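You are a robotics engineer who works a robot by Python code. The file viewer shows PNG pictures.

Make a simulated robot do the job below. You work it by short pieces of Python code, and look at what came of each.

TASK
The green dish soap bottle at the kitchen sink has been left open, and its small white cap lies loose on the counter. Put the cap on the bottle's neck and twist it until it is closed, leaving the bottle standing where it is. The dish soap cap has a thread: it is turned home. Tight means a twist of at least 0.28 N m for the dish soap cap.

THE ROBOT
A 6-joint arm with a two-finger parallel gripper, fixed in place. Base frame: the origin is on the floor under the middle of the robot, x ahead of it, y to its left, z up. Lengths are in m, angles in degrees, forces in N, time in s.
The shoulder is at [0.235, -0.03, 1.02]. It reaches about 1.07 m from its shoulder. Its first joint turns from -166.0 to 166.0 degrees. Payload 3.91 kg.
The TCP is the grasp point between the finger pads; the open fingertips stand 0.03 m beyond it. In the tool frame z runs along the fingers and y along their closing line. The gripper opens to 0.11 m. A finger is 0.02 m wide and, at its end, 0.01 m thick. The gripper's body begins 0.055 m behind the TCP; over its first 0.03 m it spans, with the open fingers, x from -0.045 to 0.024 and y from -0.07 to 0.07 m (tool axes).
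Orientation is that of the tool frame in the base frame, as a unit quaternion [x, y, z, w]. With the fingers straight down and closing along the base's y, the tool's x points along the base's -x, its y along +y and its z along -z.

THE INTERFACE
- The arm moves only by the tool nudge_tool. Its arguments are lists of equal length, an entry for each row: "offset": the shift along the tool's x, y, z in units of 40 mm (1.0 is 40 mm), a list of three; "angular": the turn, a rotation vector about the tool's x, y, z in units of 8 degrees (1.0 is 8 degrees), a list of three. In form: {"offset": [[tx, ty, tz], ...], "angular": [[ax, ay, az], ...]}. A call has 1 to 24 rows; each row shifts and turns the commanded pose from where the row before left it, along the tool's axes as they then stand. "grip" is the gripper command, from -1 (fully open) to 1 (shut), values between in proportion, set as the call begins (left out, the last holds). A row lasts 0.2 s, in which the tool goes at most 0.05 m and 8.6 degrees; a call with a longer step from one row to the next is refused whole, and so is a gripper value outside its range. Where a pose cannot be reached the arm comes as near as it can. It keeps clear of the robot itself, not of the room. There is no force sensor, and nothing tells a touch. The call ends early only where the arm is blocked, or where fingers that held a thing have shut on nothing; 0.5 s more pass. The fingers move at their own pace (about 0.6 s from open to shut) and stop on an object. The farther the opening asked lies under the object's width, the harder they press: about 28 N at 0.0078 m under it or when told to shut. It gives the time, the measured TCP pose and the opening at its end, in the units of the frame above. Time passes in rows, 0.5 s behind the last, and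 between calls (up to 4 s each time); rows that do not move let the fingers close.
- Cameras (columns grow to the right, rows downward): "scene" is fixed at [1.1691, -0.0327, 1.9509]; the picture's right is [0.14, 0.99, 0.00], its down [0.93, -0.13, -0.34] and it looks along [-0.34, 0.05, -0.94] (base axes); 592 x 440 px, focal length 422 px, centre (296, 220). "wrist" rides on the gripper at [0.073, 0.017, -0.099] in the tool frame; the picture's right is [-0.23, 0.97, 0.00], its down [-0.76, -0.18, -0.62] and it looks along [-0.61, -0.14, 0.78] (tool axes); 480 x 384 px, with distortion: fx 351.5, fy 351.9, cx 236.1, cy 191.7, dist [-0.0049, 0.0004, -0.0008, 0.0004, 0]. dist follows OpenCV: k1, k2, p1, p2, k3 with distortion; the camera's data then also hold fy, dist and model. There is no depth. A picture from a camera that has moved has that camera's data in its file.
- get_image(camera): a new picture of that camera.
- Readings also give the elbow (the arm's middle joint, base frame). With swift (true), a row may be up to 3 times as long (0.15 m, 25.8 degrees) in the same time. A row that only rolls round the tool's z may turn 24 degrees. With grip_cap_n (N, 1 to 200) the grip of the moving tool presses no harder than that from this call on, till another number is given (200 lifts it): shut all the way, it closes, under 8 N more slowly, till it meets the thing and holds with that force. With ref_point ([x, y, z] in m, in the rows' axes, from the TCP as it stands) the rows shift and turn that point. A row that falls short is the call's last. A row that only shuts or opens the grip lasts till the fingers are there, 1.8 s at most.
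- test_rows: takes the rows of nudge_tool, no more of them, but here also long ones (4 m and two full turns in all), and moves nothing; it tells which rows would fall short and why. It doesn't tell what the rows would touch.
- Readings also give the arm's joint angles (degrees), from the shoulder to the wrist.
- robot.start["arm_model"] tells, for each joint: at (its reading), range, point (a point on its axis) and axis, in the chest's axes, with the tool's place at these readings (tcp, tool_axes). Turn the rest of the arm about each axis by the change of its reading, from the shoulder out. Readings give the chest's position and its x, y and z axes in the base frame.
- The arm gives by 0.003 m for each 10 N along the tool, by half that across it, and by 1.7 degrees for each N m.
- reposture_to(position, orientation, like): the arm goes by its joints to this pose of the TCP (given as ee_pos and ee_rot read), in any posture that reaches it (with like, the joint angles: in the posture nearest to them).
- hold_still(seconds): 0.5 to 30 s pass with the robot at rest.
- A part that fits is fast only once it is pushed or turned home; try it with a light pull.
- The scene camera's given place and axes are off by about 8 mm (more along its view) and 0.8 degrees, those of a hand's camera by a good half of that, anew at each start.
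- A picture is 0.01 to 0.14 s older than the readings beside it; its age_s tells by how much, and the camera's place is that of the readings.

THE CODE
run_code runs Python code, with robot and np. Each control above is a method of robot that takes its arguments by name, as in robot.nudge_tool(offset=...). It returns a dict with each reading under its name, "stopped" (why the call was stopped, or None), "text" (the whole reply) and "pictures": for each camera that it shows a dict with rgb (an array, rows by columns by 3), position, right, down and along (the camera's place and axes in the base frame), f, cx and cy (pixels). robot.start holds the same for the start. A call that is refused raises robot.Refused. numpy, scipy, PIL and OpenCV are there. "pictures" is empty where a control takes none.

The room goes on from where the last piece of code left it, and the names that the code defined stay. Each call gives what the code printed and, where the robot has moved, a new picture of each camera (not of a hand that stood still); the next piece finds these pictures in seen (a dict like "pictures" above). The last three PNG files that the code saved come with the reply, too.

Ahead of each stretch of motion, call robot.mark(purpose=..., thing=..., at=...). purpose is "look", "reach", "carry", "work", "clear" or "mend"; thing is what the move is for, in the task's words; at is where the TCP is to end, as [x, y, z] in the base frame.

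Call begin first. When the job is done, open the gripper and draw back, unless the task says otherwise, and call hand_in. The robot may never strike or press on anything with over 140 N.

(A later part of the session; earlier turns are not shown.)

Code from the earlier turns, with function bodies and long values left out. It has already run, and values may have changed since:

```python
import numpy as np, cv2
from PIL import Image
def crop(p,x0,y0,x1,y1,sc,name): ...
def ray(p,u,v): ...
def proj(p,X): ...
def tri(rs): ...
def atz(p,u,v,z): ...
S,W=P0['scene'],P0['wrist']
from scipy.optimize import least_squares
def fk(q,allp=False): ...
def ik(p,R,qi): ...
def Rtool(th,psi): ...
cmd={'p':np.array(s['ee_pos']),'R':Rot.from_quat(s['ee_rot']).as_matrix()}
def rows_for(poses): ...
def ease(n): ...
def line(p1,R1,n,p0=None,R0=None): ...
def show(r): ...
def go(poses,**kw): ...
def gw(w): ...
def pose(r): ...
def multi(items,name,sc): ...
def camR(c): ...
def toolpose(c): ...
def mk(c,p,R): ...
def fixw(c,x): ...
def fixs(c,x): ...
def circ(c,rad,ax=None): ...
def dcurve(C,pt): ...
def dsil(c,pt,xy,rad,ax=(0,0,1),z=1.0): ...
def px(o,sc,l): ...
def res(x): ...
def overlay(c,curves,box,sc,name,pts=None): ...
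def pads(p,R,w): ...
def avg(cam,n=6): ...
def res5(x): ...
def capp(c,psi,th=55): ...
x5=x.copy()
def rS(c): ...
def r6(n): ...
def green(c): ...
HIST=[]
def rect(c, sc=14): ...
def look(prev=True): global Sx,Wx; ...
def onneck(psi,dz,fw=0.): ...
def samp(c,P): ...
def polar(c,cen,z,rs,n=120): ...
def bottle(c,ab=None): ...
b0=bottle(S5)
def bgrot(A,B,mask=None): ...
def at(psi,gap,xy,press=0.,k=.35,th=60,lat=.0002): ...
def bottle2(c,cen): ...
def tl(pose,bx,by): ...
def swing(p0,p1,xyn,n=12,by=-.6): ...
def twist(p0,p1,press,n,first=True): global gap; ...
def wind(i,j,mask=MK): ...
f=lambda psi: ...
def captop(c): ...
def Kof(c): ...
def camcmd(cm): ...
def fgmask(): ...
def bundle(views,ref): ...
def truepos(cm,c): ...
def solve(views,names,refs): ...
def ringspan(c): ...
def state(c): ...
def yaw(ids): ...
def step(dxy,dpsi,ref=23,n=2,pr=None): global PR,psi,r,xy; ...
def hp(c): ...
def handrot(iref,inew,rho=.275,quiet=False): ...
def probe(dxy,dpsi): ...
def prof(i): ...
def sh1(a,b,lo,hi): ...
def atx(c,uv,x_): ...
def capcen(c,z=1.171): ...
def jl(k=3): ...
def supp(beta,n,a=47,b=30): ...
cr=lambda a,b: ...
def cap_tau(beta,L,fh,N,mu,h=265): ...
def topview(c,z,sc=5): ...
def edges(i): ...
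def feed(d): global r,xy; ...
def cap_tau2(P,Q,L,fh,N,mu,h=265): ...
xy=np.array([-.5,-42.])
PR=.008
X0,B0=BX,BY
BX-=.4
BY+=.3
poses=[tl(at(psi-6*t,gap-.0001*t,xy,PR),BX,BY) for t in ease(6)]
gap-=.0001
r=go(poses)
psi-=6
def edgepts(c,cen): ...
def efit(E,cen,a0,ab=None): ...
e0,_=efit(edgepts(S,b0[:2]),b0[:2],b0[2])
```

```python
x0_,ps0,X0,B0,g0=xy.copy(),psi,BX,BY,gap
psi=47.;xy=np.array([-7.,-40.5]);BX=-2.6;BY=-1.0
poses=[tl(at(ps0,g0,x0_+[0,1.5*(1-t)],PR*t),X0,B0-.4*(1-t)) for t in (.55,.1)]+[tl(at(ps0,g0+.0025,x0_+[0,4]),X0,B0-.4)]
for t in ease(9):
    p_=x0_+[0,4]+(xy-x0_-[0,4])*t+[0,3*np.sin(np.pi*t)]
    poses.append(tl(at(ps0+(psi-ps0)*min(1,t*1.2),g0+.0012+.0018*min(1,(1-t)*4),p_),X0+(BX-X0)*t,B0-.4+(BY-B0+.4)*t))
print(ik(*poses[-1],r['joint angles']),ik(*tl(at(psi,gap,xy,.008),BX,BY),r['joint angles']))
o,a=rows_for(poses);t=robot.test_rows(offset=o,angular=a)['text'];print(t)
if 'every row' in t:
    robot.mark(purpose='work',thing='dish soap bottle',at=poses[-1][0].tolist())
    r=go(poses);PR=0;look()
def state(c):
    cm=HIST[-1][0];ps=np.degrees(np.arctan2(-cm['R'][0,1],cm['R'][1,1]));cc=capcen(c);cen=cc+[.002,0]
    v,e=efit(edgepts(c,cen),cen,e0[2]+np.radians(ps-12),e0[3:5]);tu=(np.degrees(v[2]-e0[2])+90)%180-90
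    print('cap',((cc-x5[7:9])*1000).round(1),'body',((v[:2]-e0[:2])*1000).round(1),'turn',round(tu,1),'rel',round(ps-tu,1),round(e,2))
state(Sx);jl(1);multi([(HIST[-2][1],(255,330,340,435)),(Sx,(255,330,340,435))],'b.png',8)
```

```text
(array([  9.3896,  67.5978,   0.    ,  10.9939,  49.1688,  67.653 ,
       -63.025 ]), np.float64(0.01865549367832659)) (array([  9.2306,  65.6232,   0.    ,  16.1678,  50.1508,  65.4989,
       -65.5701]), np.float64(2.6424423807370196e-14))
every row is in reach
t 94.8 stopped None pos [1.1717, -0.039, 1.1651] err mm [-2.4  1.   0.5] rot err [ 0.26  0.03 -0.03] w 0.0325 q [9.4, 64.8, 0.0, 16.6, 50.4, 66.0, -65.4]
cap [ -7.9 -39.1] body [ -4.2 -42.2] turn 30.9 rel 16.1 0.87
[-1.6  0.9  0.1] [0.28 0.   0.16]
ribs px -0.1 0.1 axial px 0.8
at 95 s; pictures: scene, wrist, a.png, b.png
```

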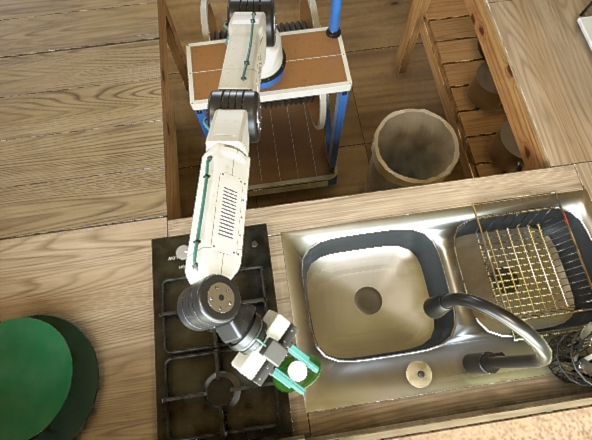

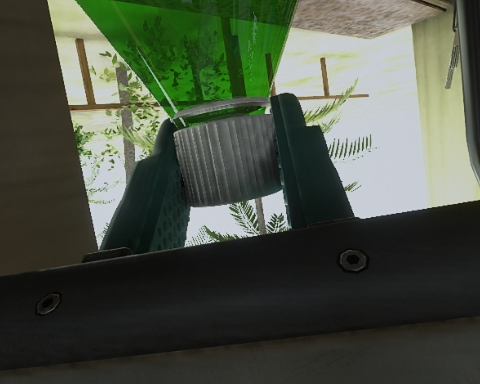

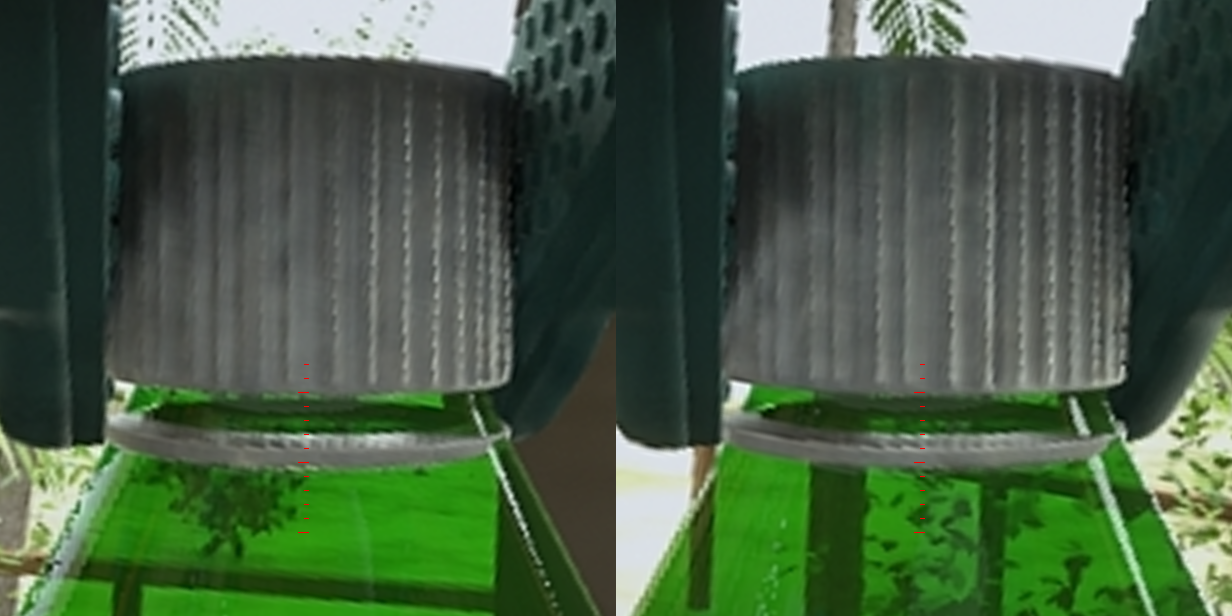

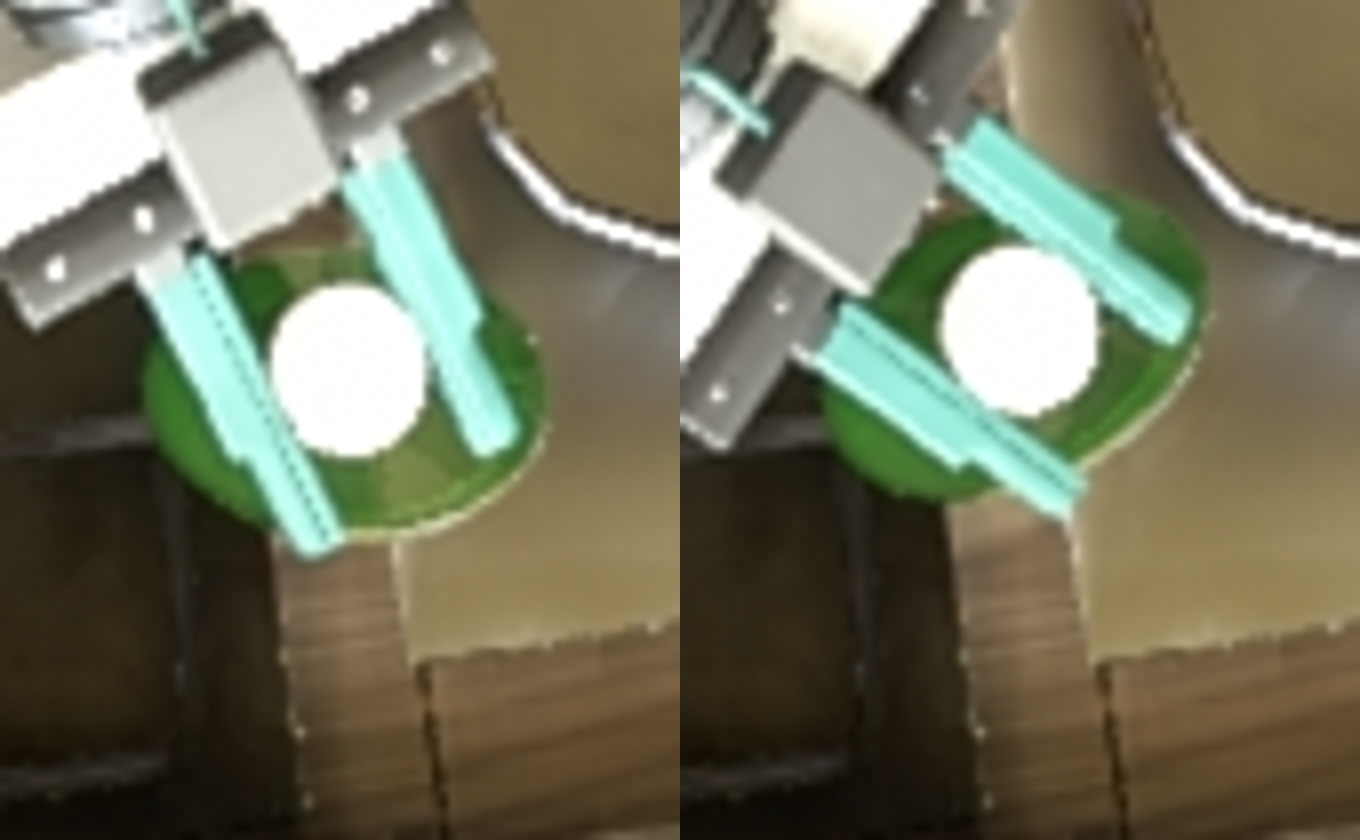

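```python
xy=xy+[0,-2.5];PR=.0085
poses=[tl(at(psi-1,gap+.001,xy),BX,BY)]*2+[tl(at(psi-1,gap,xy,PR*t),BX,BY) for t in (.3,.7,1)]+[tl(at(psi-1-8*t,gap,xy,PR),BX,BY) for t in ease(7)]
robot.mark(purpose='work',thing='dish soap cap',at=poses[-1][0].tolist())
r=go(poses);psi-=9;look();state(Sx);handrot(len(HIST)-2,len(HIST)-1);handrot(36,len(HIST)-1);jl(2)
multi([(HIST[-2][1],(255,330,340,435)),(Sx,(255,330,340,435))],'b.png',8)
```

```text
t 97.4 stopped None pos [1.1719, -0.0398, 1.1647] err mm [-4.5  0.9  9.8] rot err [ 0.29 -0.19  0.41] w 0.0326 q [8.2, 54.7, 0.0, 36.3, 51.0, 52.1, -67.3]
cap [ -7.6 -38.2] body [ -2.3 -41.4] turn 23.5 rel 14.6 0.76
hand turn beyond commanded 41 -> 42 [-0.001 -0.281  0.554] 5653 0.0195
hand turn beyond commanded 36 -> 42 [0.103 0.065 0.689] 15852 0.0157
[-1.6  0.9  0.1] [0.28 0.   0.16]
[-2.9  2.3  9.1] [ 0.29 -0.16  0.64]
ribs px 0.7 0.6 axial px 2.0
at 97 s; pictures: scene, wrist, a.png, b.png
```

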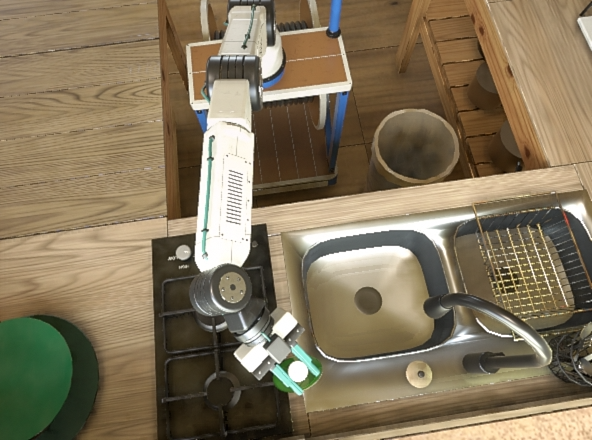

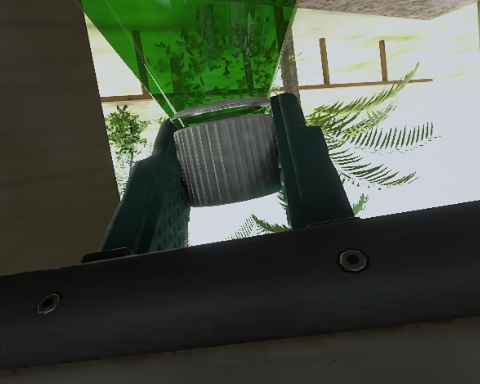

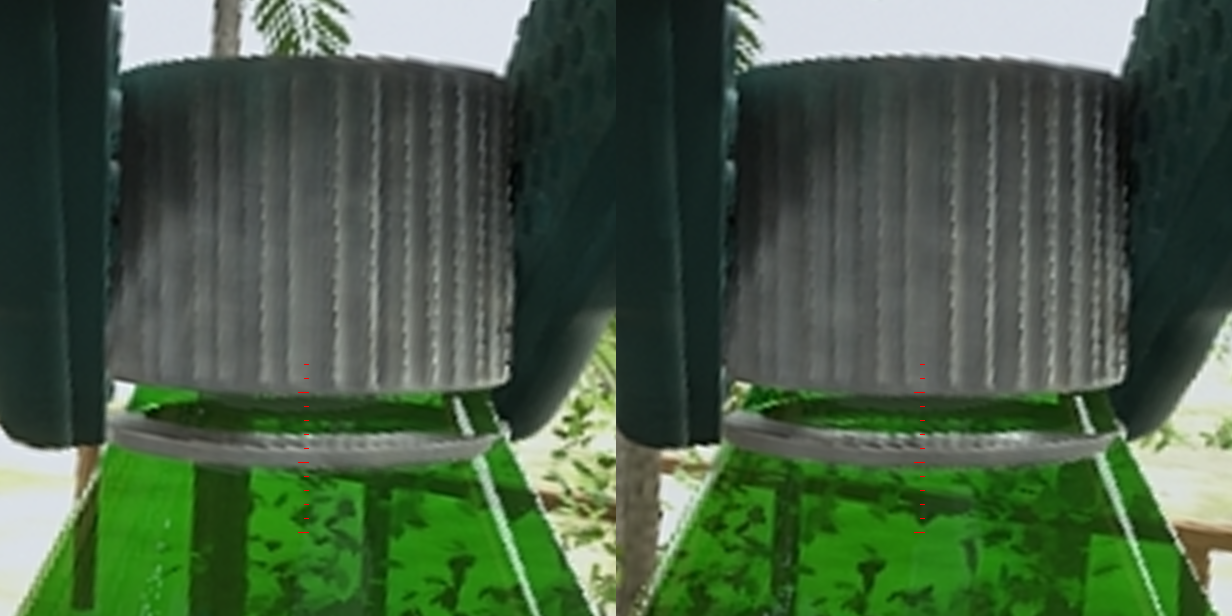

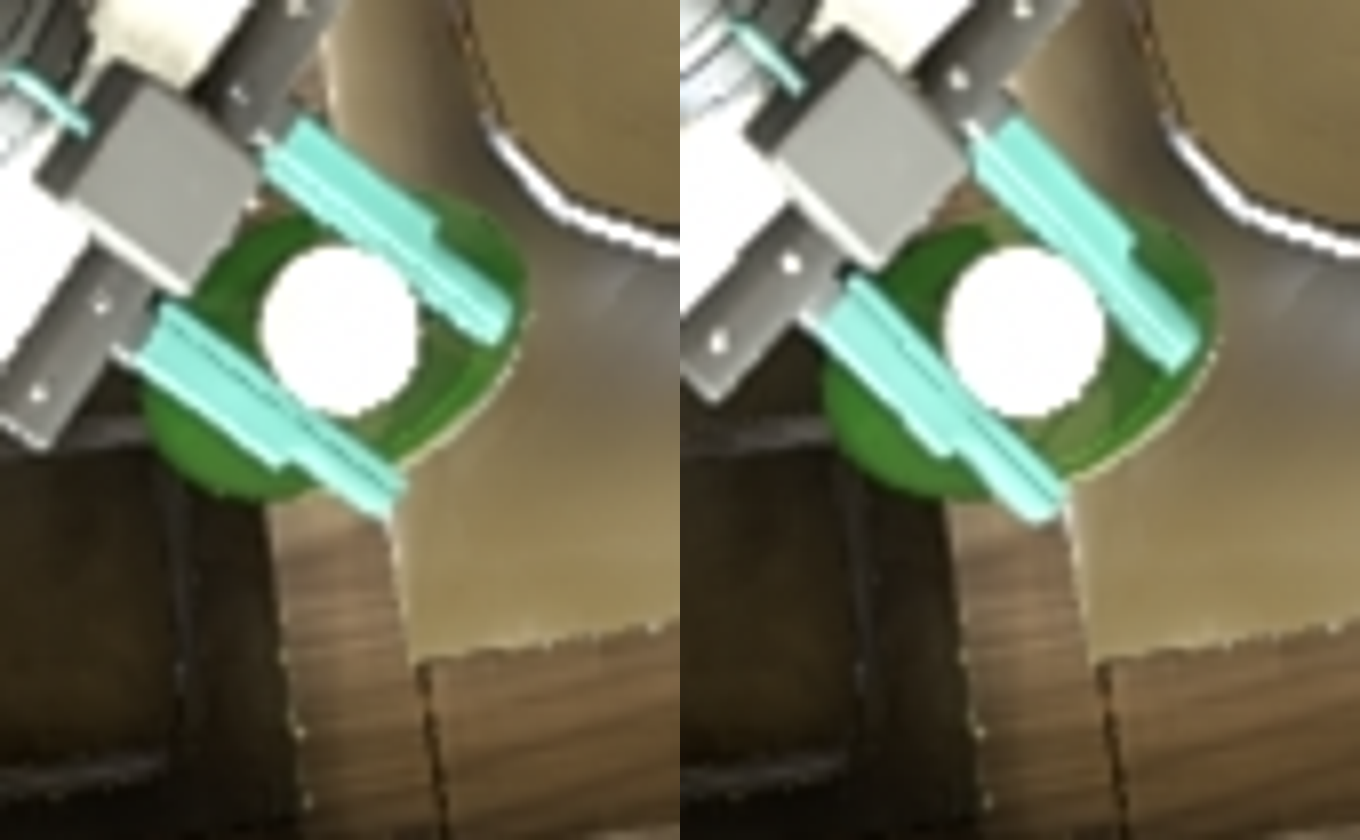

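```python
P0_=PR;PR=.011;X0=BX;BX-=.25
poses=[tl(at(psi,gap,xy,P0_+(PR-P0_)*t),X0+(BX-X0)*t,BY) for t in (.5,1)]+[tl(at(psi-4*t,gap,xy,PR),BX,BY) for t in ease(5)]
r=go(poses);psi-=4;look();state(Sx);handrot(len(HIST)-2,len(HIST)-1);handrot(36,len(HIST)-1);jl(2)
multi([(HIST[-2][1],(255,330,340,435)),(Sx,(255,330,340,435))],'b.png',8)
```

```text
t 99.0 stopped None pos [1.1725, -0.0374, 1.1638] err mm [-4.8  3.  11.4] rot err [ 0.45 -0.21  0.46] w 0.0326 q [7.5, 52.2, 0.0, 41.1, 50.2, 46.7, -65.8]
cap [ -7.3 -37.4] body [ -1.3 -41. ] turn 20.4 rel 13.6 0.87
hand turn beyond commanded 42 -> 43 [ 0.095 -0.142 -0.218] 14485 0.0145
hand turn beyond commanded 36 -> 43 [ 0.2   -0.068  0.475] 21510 0.0157
[-2.9  2.3  9.1] [ 0.29 -0.16  0.64]
[-3.2  2.2 11. ] [ 0.41 -0.24  0.44]
ribs px 1.4 1.1 axial px -0.0
at 99 s; pictures: scene, wrist, a.png, b.png
```

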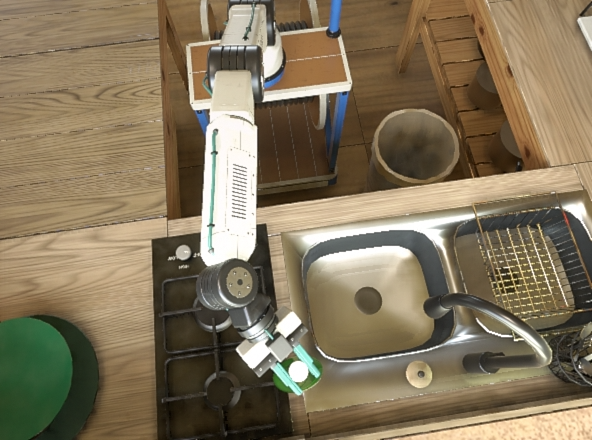

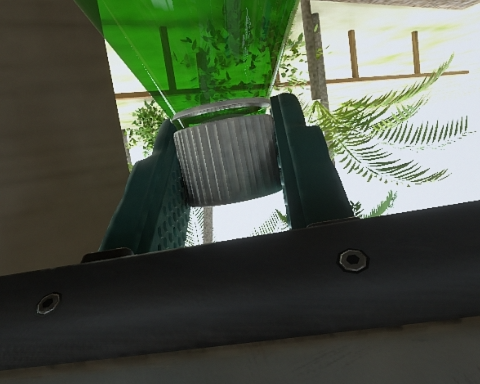

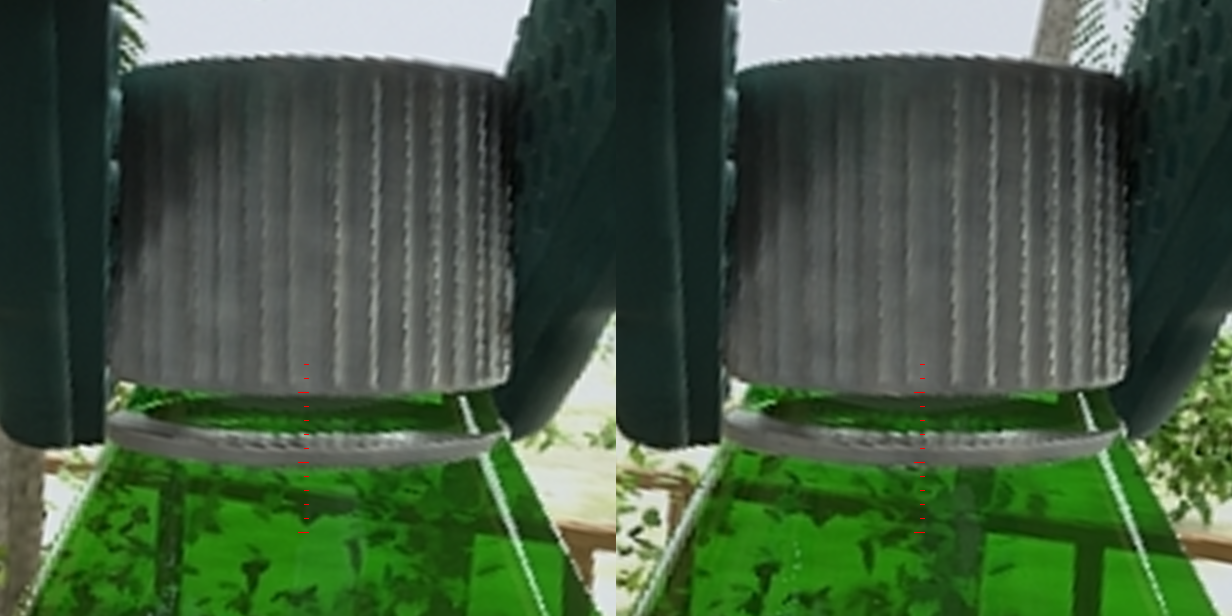

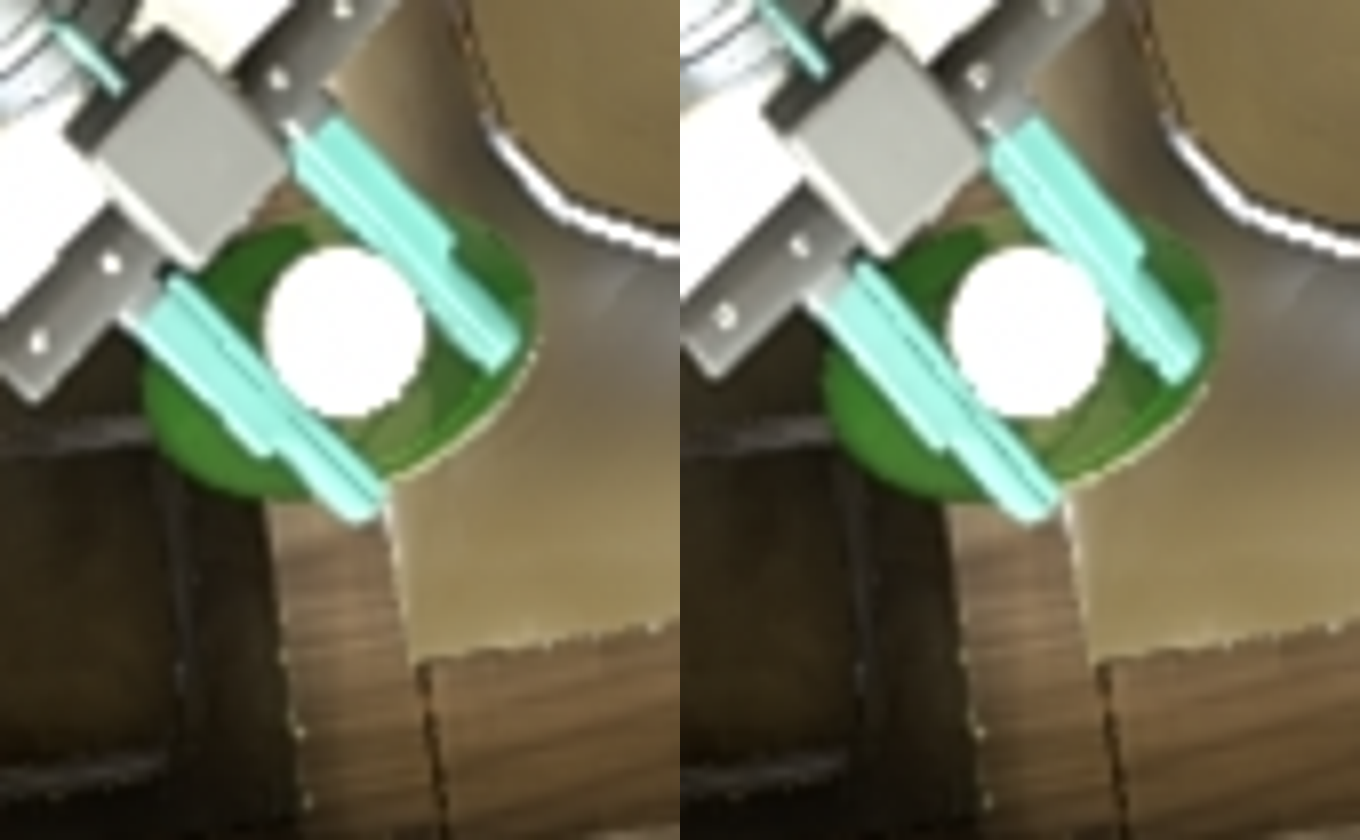

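```python
x0_=xy.copy();xy=xy+[0,7]
poses=[tl(at(psi,gap,x0_+[0,3*(1-t)],PR*t),BX+.4*(1-t),BY-.2*(1-t)) for t in (.6,.25,0)];BX+=.4;BY-=.2
poses+=[tl(at(psi,gap+.002,x0_+[0,5]),BX,BY),tl(at(psi,gap+.004,xy),BX,BY)]
robot.mark(purpose='carry',thing='dish soap bottle',at=at(14,.001,(1,-1.5))[0].tolist())
r=go(poses);PR=0;look();state(Sx);n=len(HIST)-1
for j in (43,42,39,38,36): handrot(n,j)
jl(2)
```

```text
t 100.5 stopped None pos [1.1724, -0.0358, 1.1697] err mm [-1.7 -0.3  2.3] rot err [-0.16  0.24 -0.03] w 0.0326 q [7.2, 51.5, 0.0, 41.5, 49.2, 46.4, -64.5]
cap [ -7.6 -34.6] body [ -1.3 -39.4] turn 19.4 rel 14.6 0.83
hand turn beyond commanded 44 -> 43 [ 0.558 -0.485  0.545] 21989 0.0155
hand turn beyond commanded 44 -> 42 [ 0.454 -0.353  0.76 ] 15835 0.0184
hand turn beyond commanded 44 -> 39 [0.572 0.754 0.492] 12781 0.0738
hand turn beyond commanded 44 -> 38 [-0.028 -0.391  0.63 ] 17855 0.0163
hand turn beyond commanded 44 -> 36 [ 0.36  -0.411  0.071] 21027 0.017
[-3.2  2.2 11. ] [ 0.41 -0.24  0.44]
[-1.9  0.3  1.9] [-0.11  0.2  -0.1 ]
ribs px 0.8 0.6 axial px 0.4
at 101 s; pictures: scene, wrist, a.png, b.png
```

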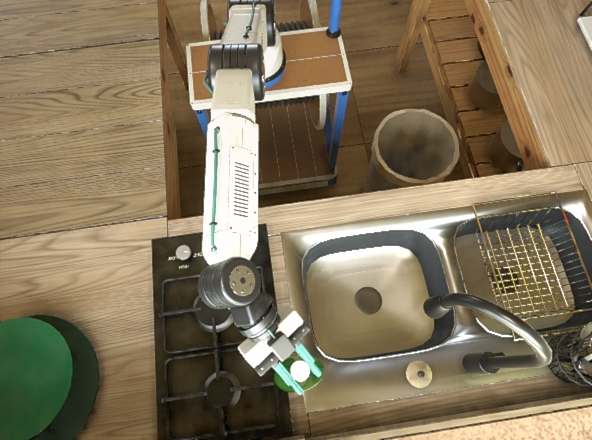

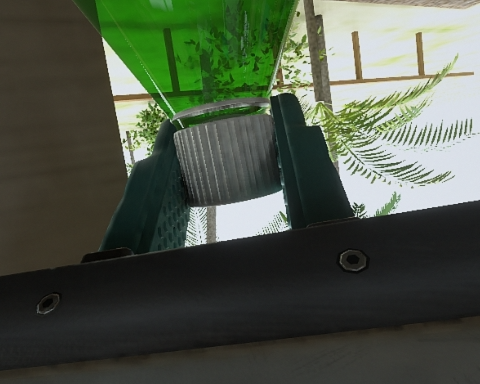

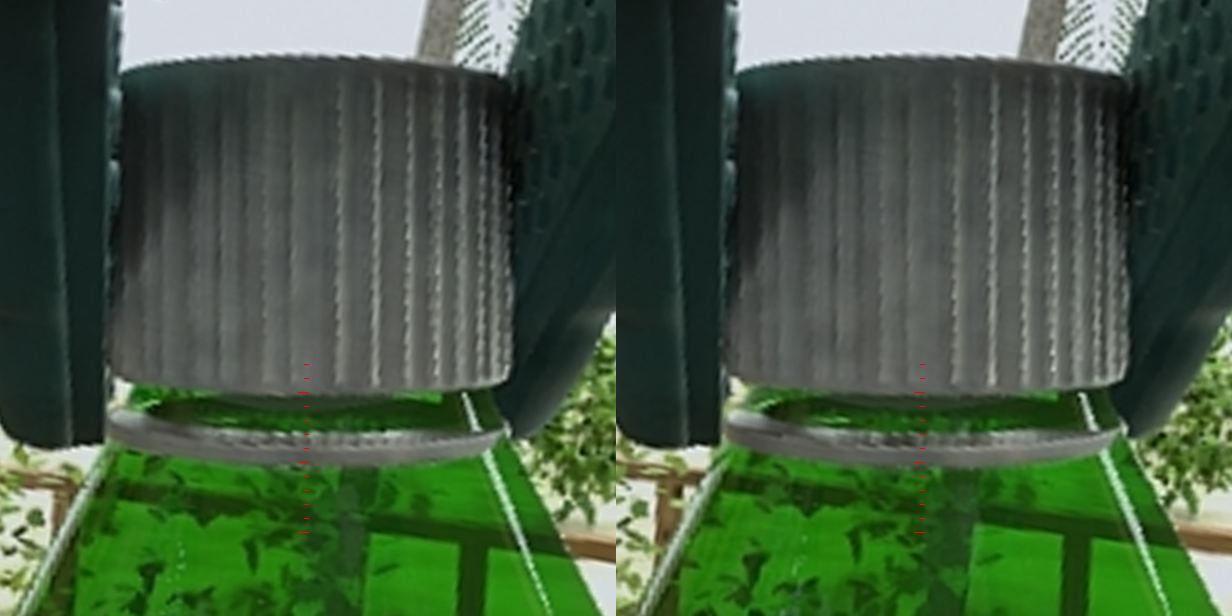

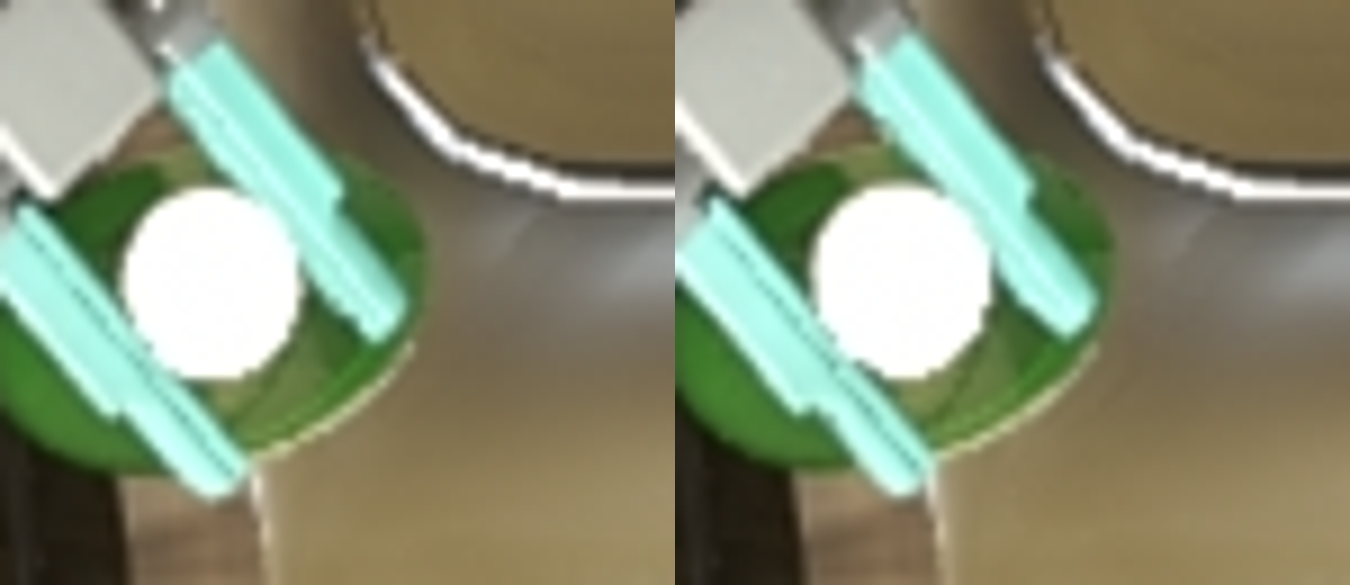

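```python
x0_,ps0,X0,B0,g0=xy.copy(),psi,BX,BY,gap+.004
psi=14.5;xy=np.array([1.6,-1.7]);BX=-.35;BY=2.15;gap=.0012
poses=[tl(at(ps0+(psi-ps0)*t,g0+(gap-g0)*t**3,x0_+(xy-x0_)*t),X0+(BX-X0)*t,B0+(BY-B0)*t) for t in ease(9)]
r=go(poses);look();state(Sx);jl(1);multi([(S,(275,340,350,405)),(Sx,(275,340,350,405))],'b.png',9)
```

```text
t 102.8 stopped None pos [1.1809, -0.0026, 1.1628] err mm [-1.7 -1.3  2.4] rot err [-0.19  0.21 -0.31] w 0.0326 q [1.1, 47.8, 0.0, 48.6, 27.2, 29.8, -32.4]
cap [ 1.1 -1.2] body [ 1.7 -0.9] turn 0.9 rel 13.6 0.15
[-1.5 -0.5  0.5] [-0.14  0.2  -0.07]
ribs px -0.1 -0.4 axial px 0.3
at 103 s; pictures: scene, wrist, a.png, b.png
```

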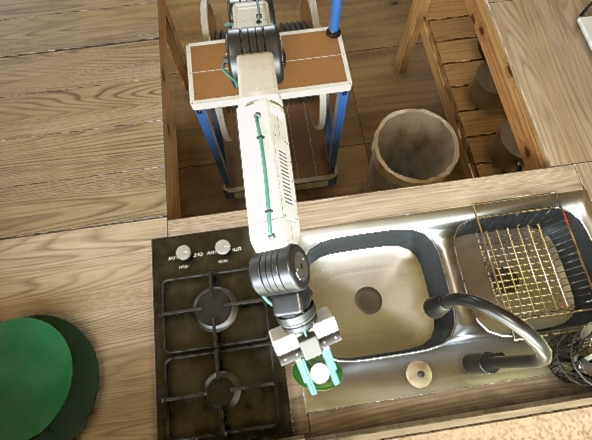

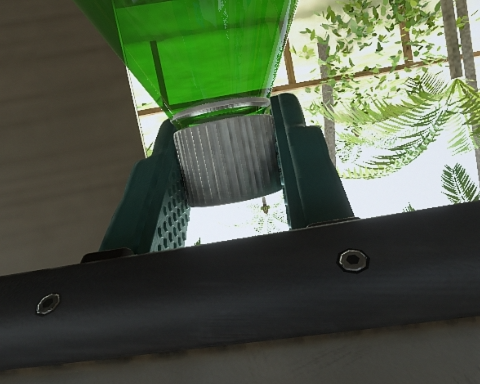

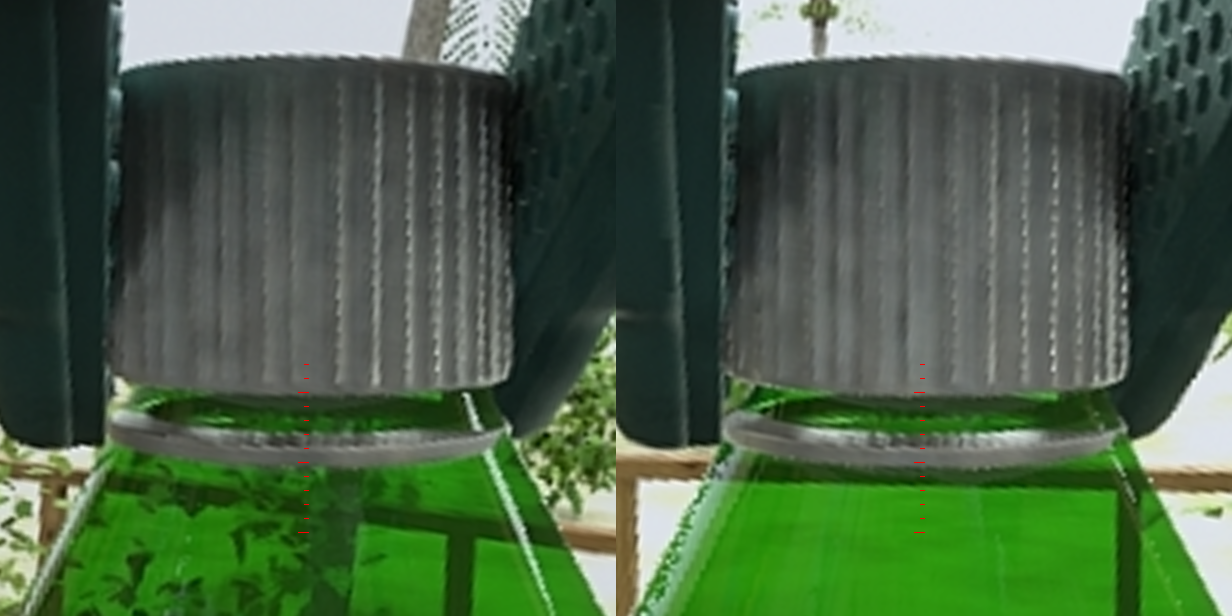

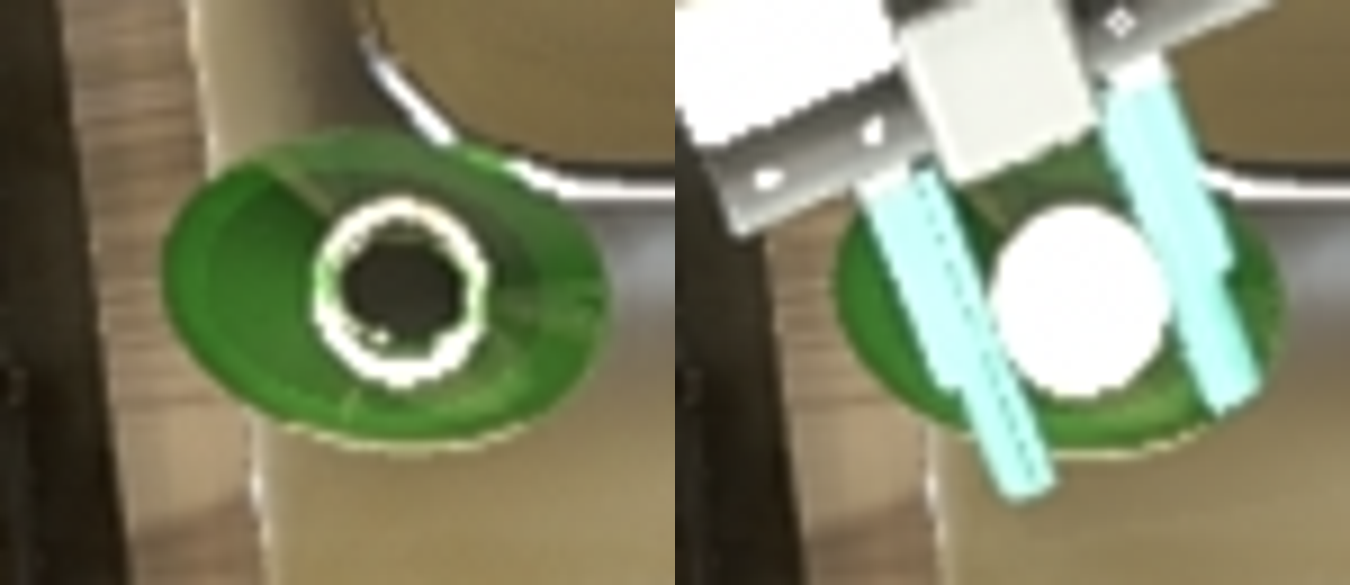

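```python
r=go([tl(at(psi-.5*t,gap-.0023*t,xy),BX,BY) for t in (.5,1,1)])
pe=cmd['p']-cmd['R'][:,2]*.14+[0,0,.02]
robot.mark(purpose='clear',thing='dish soap cap',at=pe.tolist())
r=go([(cmd['p'],cmd['R'])],grip=-1);look();state(Sx)
if r['grip_width']>.1:
    r=go(line(pe,cmd['R'],7))
Sf=avg('scene');Wf=avg('wrist');state(Sf)
multi([(S,(275,340,350,405)),(Sf,(275,340,350,405))],'b.png',9)
multi([(S,(140,190,592,440))],'d.png',2);multi([(Sf,(140,190,592,440))],'e.png',2)
Image.fromarray(np.vstack([np.array(Image.open(n)) for n in('d.png','e.png')])).save('c.png')
Image.fromarray(rect(HIST[-1][2])).save('a.png');multi([(S,(275,340,350,405)),(Sf,(275,340,350,405))],'b.png',9)
```

```text
t 103.6 stopped None pos [1.1804, -0.0002, 1.1611] err mm [-2.2  1.1  3. ] rot err [-0.15  0.12 -0.07] w 0.0326 q [0.9, 47.6, 0.0, 49.0, 26.5, 29.2, -31.5]
t 105.1 stopped None pos [1.18, -0.0012, 1.1595] err mm [-2.6  0.1  1.4] rot err [-0.15  0.12 -0.07] w 0.1101 q [0.9, 47.7, 0.0, 49.1, 26.6, 29.0, -31.7]
cap [ 1.  -0.2] body [1.6 0.2] turn -0.1 rel 14.1 0.22
t 107.0 stopped None pos [1.066, -0.0291, 1.2538] err mm [-1.7  1.1  1.2] rot err [-0.25  0.1  -0.12] w 0.1101 q [3.6, 27.1, 0.0, 71.2, 31.7, 29.0, -37.9]
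cap [ 0.9 -0.3] body [1.6 0.2] turn -0.1 rel 14.1 0.2
at 107 s; pictures: scene, wrist, c.png, a.png, b.png
```

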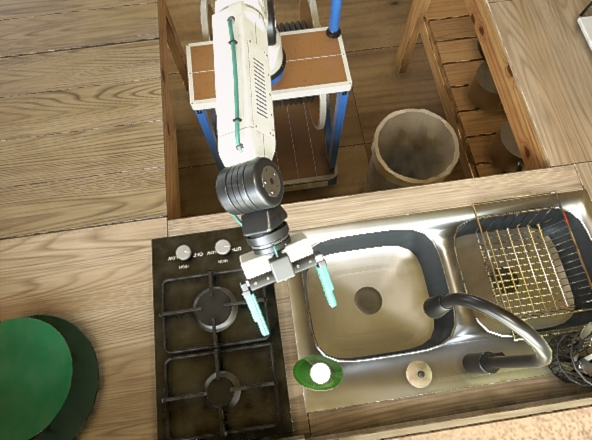

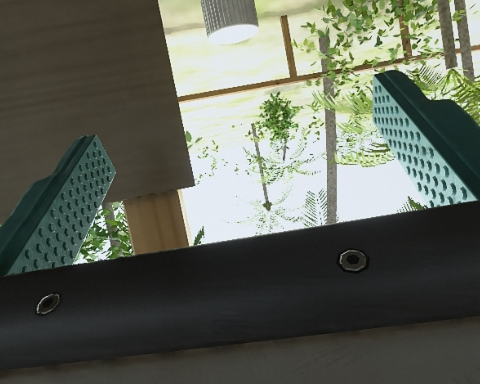

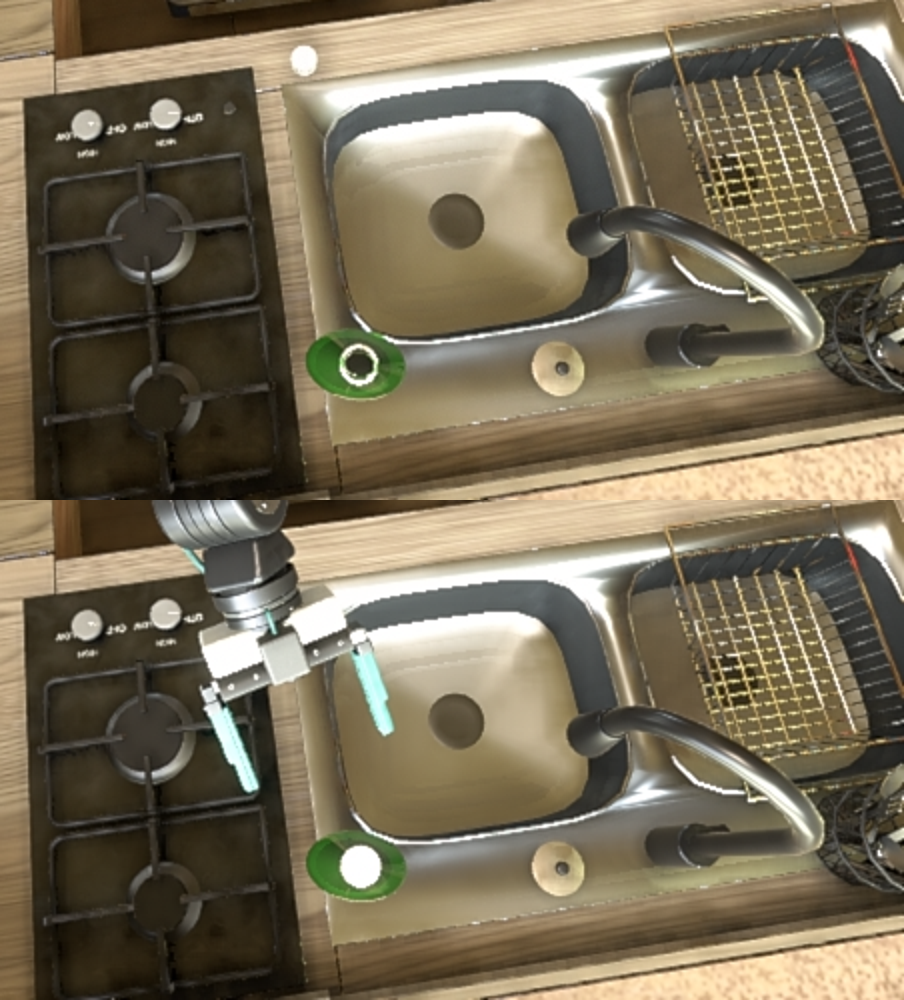

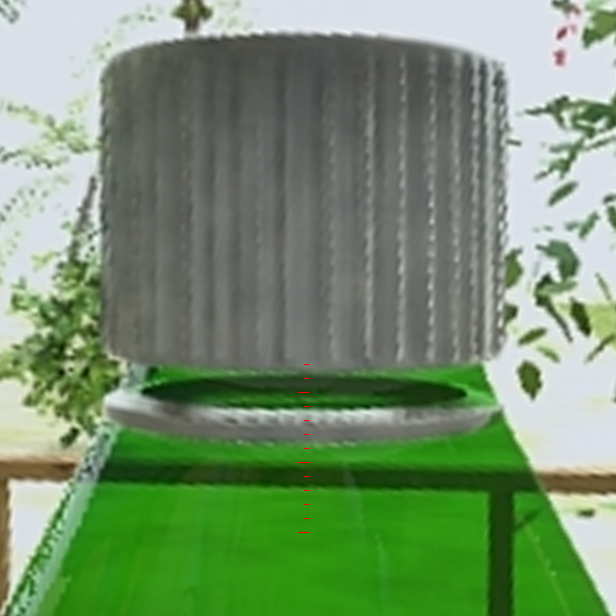

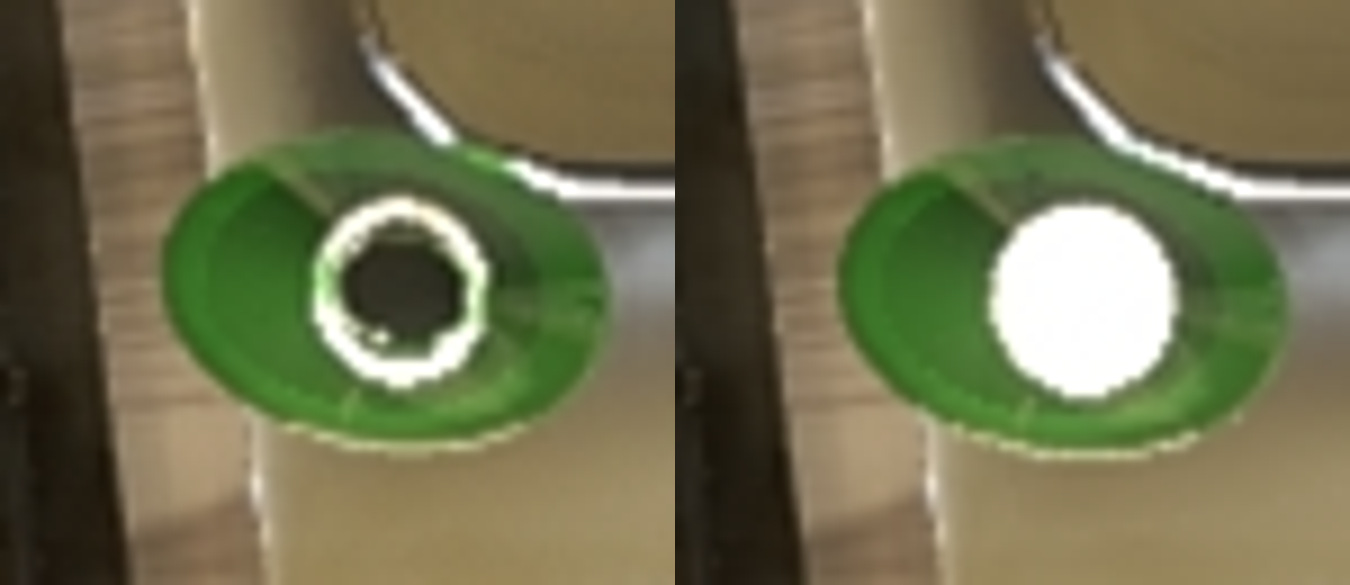

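Request:
hand_in()

```text
Handed in.
```

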